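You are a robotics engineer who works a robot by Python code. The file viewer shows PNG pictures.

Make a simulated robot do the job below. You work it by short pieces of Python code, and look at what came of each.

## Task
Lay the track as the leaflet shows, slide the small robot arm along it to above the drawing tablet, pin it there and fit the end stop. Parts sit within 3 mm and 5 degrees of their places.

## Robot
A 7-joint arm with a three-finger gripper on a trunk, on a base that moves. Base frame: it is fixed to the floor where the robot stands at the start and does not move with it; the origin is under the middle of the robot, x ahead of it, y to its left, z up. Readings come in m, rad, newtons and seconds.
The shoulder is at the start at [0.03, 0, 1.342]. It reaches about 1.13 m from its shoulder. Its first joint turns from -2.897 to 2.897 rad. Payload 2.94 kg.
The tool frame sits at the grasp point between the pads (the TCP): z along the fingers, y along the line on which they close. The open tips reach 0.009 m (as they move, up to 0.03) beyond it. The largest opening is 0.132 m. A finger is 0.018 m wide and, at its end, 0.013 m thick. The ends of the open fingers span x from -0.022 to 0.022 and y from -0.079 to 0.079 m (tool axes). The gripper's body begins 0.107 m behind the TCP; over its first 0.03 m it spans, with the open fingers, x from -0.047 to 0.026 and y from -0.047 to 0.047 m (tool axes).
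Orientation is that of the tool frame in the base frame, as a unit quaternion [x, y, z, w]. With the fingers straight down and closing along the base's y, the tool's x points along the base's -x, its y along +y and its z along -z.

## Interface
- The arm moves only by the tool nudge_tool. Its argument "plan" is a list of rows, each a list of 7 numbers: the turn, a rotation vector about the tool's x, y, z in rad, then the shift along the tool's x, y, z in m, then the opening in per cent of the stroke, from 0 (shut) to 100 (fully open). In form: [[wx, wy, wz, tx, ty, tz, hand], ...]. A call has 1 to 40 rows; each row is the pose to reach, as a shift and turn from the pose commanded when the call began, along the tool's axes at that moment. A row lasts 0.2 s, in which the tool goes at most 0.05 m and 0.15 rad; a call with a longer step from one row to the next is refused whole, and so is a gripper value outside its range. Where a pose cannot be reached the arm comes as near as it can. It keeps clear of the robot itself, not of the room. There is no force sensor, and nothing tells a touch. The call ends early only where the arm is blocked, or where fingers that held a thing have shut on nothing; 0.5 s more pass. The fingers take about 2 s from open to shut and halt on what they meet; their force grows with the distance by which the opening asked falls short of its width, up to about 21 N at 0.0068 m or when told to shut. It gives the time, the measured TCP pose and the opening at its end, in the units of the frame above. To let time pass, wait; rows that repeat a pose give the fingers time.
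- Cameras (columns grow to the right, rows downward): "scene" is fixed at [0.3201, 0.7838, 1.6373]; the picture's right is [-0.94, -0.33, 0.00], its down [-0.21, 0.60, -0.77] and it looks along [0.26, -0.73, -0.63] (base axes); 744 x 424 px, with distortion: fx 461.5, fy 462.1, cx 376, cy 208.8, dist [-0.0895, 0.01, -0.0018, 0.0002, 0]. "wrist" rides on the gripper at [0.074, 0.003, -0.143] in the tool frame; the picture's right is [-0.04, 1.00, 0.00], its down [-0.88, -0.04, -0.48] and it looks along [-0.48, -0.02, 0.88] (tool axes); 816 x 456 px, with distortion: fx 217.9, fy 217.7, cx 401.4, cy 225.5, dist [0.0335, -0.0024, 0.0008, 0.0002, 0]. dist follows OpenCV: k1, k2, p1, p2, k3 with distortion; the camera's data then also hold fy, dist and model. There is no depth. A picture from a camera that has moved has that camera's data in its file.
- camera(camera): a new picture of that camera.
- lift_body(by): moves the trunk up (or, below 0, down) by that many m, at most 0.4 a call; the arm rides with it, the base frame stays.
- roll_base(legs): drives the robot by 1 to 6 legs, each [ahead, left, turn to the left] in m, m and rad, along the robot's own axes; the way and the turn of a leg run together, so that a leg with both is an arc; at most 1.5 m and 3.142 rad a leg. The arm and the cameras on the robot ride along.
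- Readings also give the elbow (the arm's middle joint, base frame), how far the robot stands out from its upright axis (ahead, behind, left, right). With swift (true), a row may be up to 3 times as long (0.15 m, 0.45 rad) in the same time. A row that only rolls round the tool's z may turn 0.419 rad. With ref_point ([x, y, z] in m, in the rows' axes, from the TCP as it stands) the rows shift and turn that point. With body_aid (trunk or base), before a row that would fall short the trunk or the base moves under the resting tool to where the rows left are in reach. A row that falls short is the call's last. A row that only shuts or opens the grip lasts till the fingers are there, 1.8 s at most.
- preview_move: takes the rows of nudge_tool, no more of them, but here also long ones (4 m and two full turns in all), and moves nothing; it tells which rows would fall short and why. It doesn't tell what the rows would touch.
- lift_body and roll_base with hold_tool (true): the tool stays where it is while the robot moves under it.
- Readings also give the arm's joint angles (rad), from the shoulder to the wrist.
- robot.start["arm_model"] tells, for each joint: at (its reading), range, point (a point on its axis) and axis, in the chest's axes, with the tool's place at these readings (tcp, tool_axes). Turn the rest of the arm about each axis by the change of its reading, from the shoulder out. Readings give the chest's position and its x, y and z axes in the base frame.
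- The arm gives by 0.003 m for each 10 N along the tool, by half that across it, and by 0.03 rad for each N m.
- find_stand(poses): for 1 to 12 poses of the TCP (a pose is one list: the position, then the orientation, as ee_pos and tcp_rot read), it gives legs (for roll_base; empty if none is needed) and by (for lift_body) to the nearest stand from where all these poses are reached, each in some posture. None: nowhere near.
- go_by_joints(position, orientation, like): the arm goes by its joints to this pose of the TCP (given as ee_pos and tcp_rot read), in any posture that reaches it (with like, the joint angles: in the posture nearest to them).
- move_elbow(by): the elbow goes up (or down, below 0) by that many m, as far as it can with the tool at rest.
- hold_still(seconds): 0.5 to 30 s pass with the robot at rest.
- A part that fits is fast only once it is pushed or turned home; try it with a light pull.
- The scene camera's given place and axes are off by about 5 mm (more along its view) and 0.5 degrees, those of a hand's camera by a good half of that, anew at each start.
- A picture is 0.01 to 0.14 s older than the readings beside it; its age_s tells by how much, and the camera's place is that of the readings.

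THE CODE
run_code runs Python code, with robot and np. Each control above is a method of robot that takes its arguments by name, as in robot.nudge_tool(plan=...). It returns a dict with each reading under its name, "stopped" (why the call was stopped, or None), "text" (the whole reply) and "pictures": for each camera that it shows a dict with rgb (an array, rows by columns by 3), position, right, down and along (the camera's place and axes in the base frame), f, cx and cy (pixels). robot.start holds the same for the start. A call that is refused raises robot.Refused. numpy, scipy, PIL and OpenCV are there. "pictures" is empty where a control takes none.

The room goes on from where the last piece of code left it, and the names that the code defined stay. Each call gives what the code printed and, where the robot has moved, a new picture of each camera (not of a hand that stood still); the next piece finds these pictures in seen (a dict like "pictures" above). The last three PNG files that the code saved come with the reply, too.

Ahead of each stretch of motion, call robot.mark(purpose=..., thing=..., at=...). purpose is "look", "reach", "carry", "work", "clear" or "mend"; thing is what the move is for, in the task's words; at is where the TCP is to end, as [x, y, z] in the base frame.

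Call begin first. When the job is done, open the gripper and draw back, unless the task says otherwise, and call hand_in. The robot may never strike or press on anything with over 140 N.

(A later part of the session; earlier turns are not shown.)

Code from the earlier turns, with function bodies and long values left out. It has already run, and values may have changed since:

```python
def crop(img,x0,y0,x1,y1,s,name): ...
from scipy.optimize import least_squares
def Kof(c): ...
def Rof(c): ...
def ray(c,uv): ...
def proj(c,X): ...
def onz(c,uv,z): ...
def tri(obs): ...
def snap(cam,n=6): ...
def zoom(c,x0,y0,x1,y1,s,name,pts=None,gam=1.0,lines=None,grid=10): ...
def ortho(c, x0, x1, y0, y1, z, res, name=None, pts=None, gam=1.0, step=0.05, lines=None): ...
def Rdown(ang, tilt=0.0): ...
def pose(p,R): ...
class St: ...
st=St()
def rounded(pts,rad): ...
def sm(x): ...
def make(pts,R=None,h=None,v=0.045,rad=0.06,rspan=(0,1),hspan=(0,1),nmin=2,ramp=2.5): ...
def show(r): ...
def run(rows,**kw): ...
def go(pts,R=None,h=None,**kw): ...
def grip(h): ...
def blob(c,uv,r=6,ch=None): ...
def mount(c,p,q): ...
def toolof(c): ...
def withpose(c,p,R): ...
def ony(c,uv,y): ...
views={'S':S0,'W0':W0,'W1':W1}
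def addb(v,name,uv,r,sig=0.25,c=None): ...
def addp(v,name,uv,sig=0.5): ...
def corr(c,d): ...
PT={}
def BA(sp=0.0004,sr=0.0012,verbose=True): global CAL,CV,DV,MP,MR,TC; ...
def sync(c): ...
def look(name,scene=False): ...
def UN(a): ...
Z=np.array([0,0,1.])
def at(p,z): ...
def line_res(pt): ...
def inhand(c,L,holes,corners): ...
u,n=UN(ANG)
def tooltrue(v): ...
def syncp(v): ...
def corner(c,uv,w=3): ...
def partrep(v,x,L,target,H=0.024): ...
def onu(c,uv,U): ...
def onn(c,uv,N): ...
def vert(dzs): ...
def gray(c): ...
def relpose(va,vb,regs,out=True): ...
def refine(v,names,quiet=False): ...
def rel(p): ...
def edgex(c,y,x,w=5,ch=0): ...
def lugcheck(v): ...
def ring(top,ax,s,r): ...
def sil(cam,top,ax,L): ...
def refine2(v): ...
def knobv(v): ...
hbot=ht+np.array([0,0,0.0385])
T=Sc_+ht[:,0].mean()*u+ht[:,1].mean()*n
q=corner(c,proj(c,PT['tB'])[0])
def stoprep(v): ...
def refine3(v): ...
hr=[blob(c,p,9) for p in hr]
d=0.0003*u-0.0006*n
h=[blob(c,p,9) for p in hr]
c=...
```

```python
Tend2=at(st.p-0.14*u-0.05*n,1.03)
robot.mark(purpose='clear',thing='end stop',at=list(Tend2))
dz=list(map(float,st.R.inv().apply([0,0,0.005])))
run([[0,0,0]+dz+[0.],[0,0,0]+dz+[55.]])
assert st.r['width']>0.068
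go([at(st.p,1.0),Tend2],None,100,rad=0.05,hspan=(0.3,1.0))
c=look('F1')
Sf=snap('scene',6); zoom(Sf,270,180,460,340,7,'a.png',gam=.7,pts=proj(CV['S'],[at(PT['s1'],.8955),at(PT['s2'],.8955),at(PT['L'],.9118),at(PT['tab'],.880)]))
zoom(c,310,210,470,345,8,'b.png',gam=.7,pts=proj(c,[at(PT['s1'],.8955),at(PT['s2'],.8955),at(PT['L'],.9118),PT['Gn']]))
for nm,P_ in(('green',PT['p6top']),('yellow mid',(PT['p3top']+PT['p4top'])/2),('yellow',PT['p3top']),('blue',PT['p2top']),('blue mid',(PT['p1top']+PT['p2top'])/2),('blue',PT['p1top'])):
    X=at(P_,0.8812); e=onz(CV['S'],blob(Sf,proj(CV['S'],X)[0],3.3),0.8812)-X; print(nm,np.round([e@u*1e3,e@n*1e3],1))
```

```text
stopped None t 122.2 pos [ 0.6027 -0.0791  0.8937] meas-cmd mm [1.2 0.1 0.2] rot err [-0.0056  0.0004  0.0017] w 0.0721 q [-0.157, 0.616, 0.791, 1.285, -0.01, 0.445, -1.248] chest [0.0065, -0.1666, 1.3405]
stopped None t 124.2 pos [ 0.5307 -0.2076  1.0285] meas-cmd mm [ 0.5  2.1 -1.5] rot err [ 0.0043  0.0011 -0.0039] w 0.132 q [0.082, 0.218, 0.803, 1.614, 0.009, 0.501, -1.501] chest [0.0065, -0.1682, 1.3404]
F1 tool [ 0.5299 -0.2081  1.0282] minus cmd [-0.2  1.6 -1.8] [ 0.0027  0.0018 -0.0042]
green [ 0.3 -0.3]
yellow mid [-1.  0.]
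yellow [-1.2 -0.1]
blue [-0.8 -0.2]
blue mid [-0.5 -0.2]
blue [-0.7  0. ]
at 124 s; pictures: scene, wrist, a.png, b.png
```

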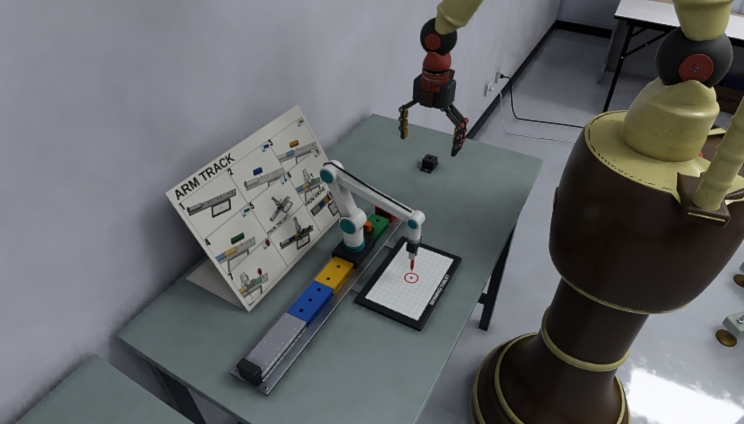

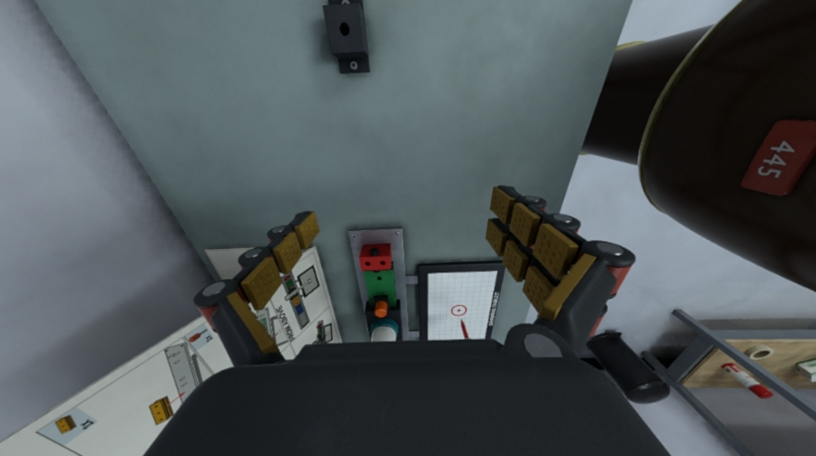

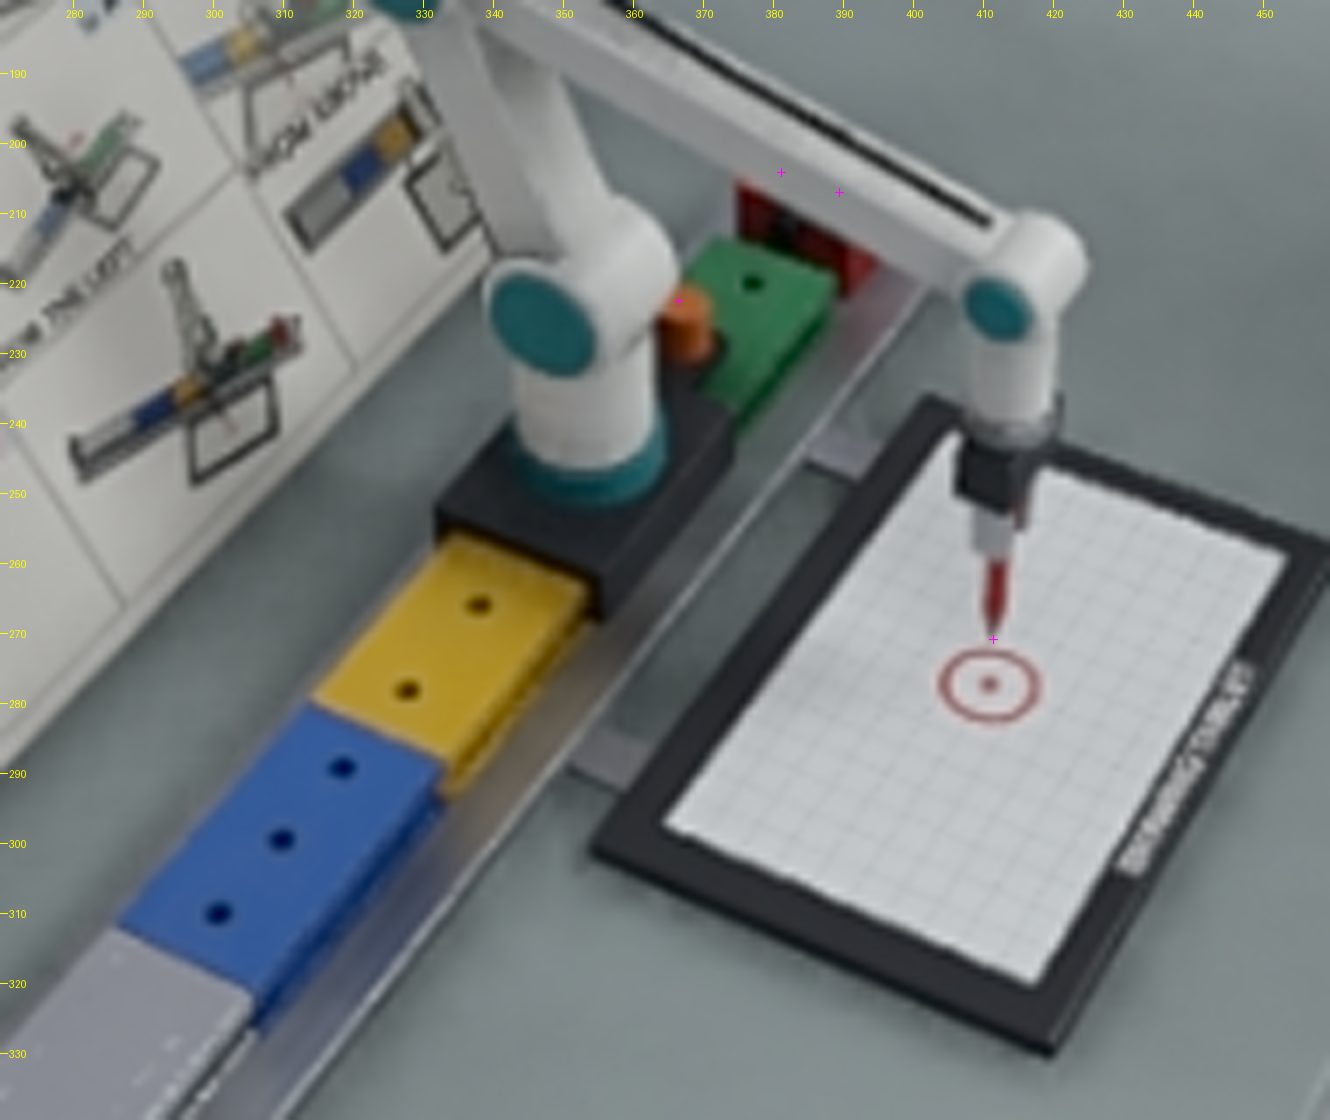

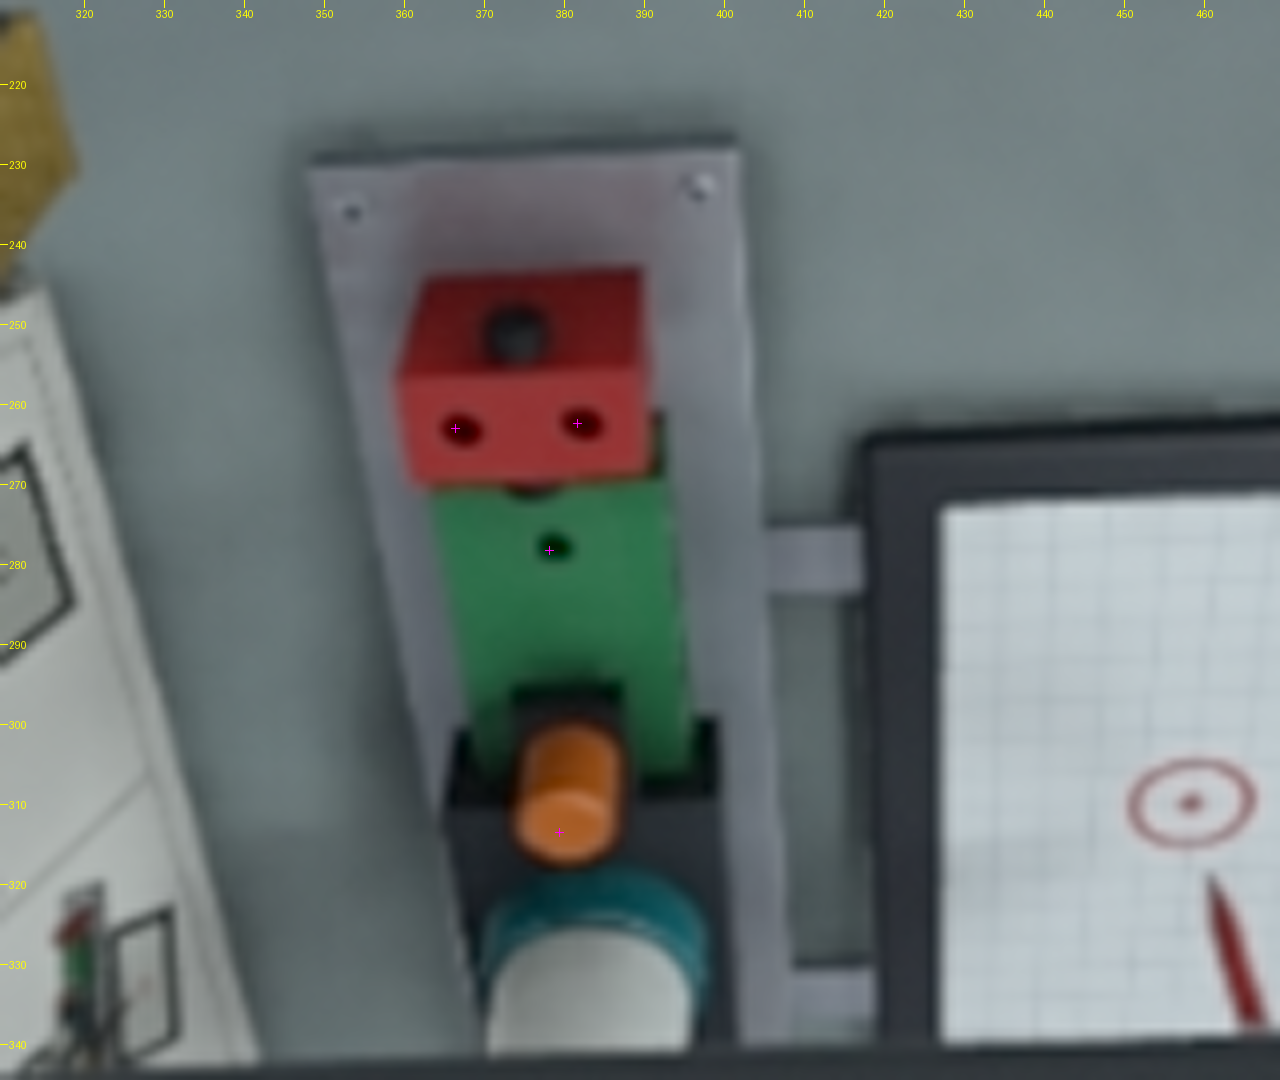

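Request:
hand_in()

```text
Handed in.
```

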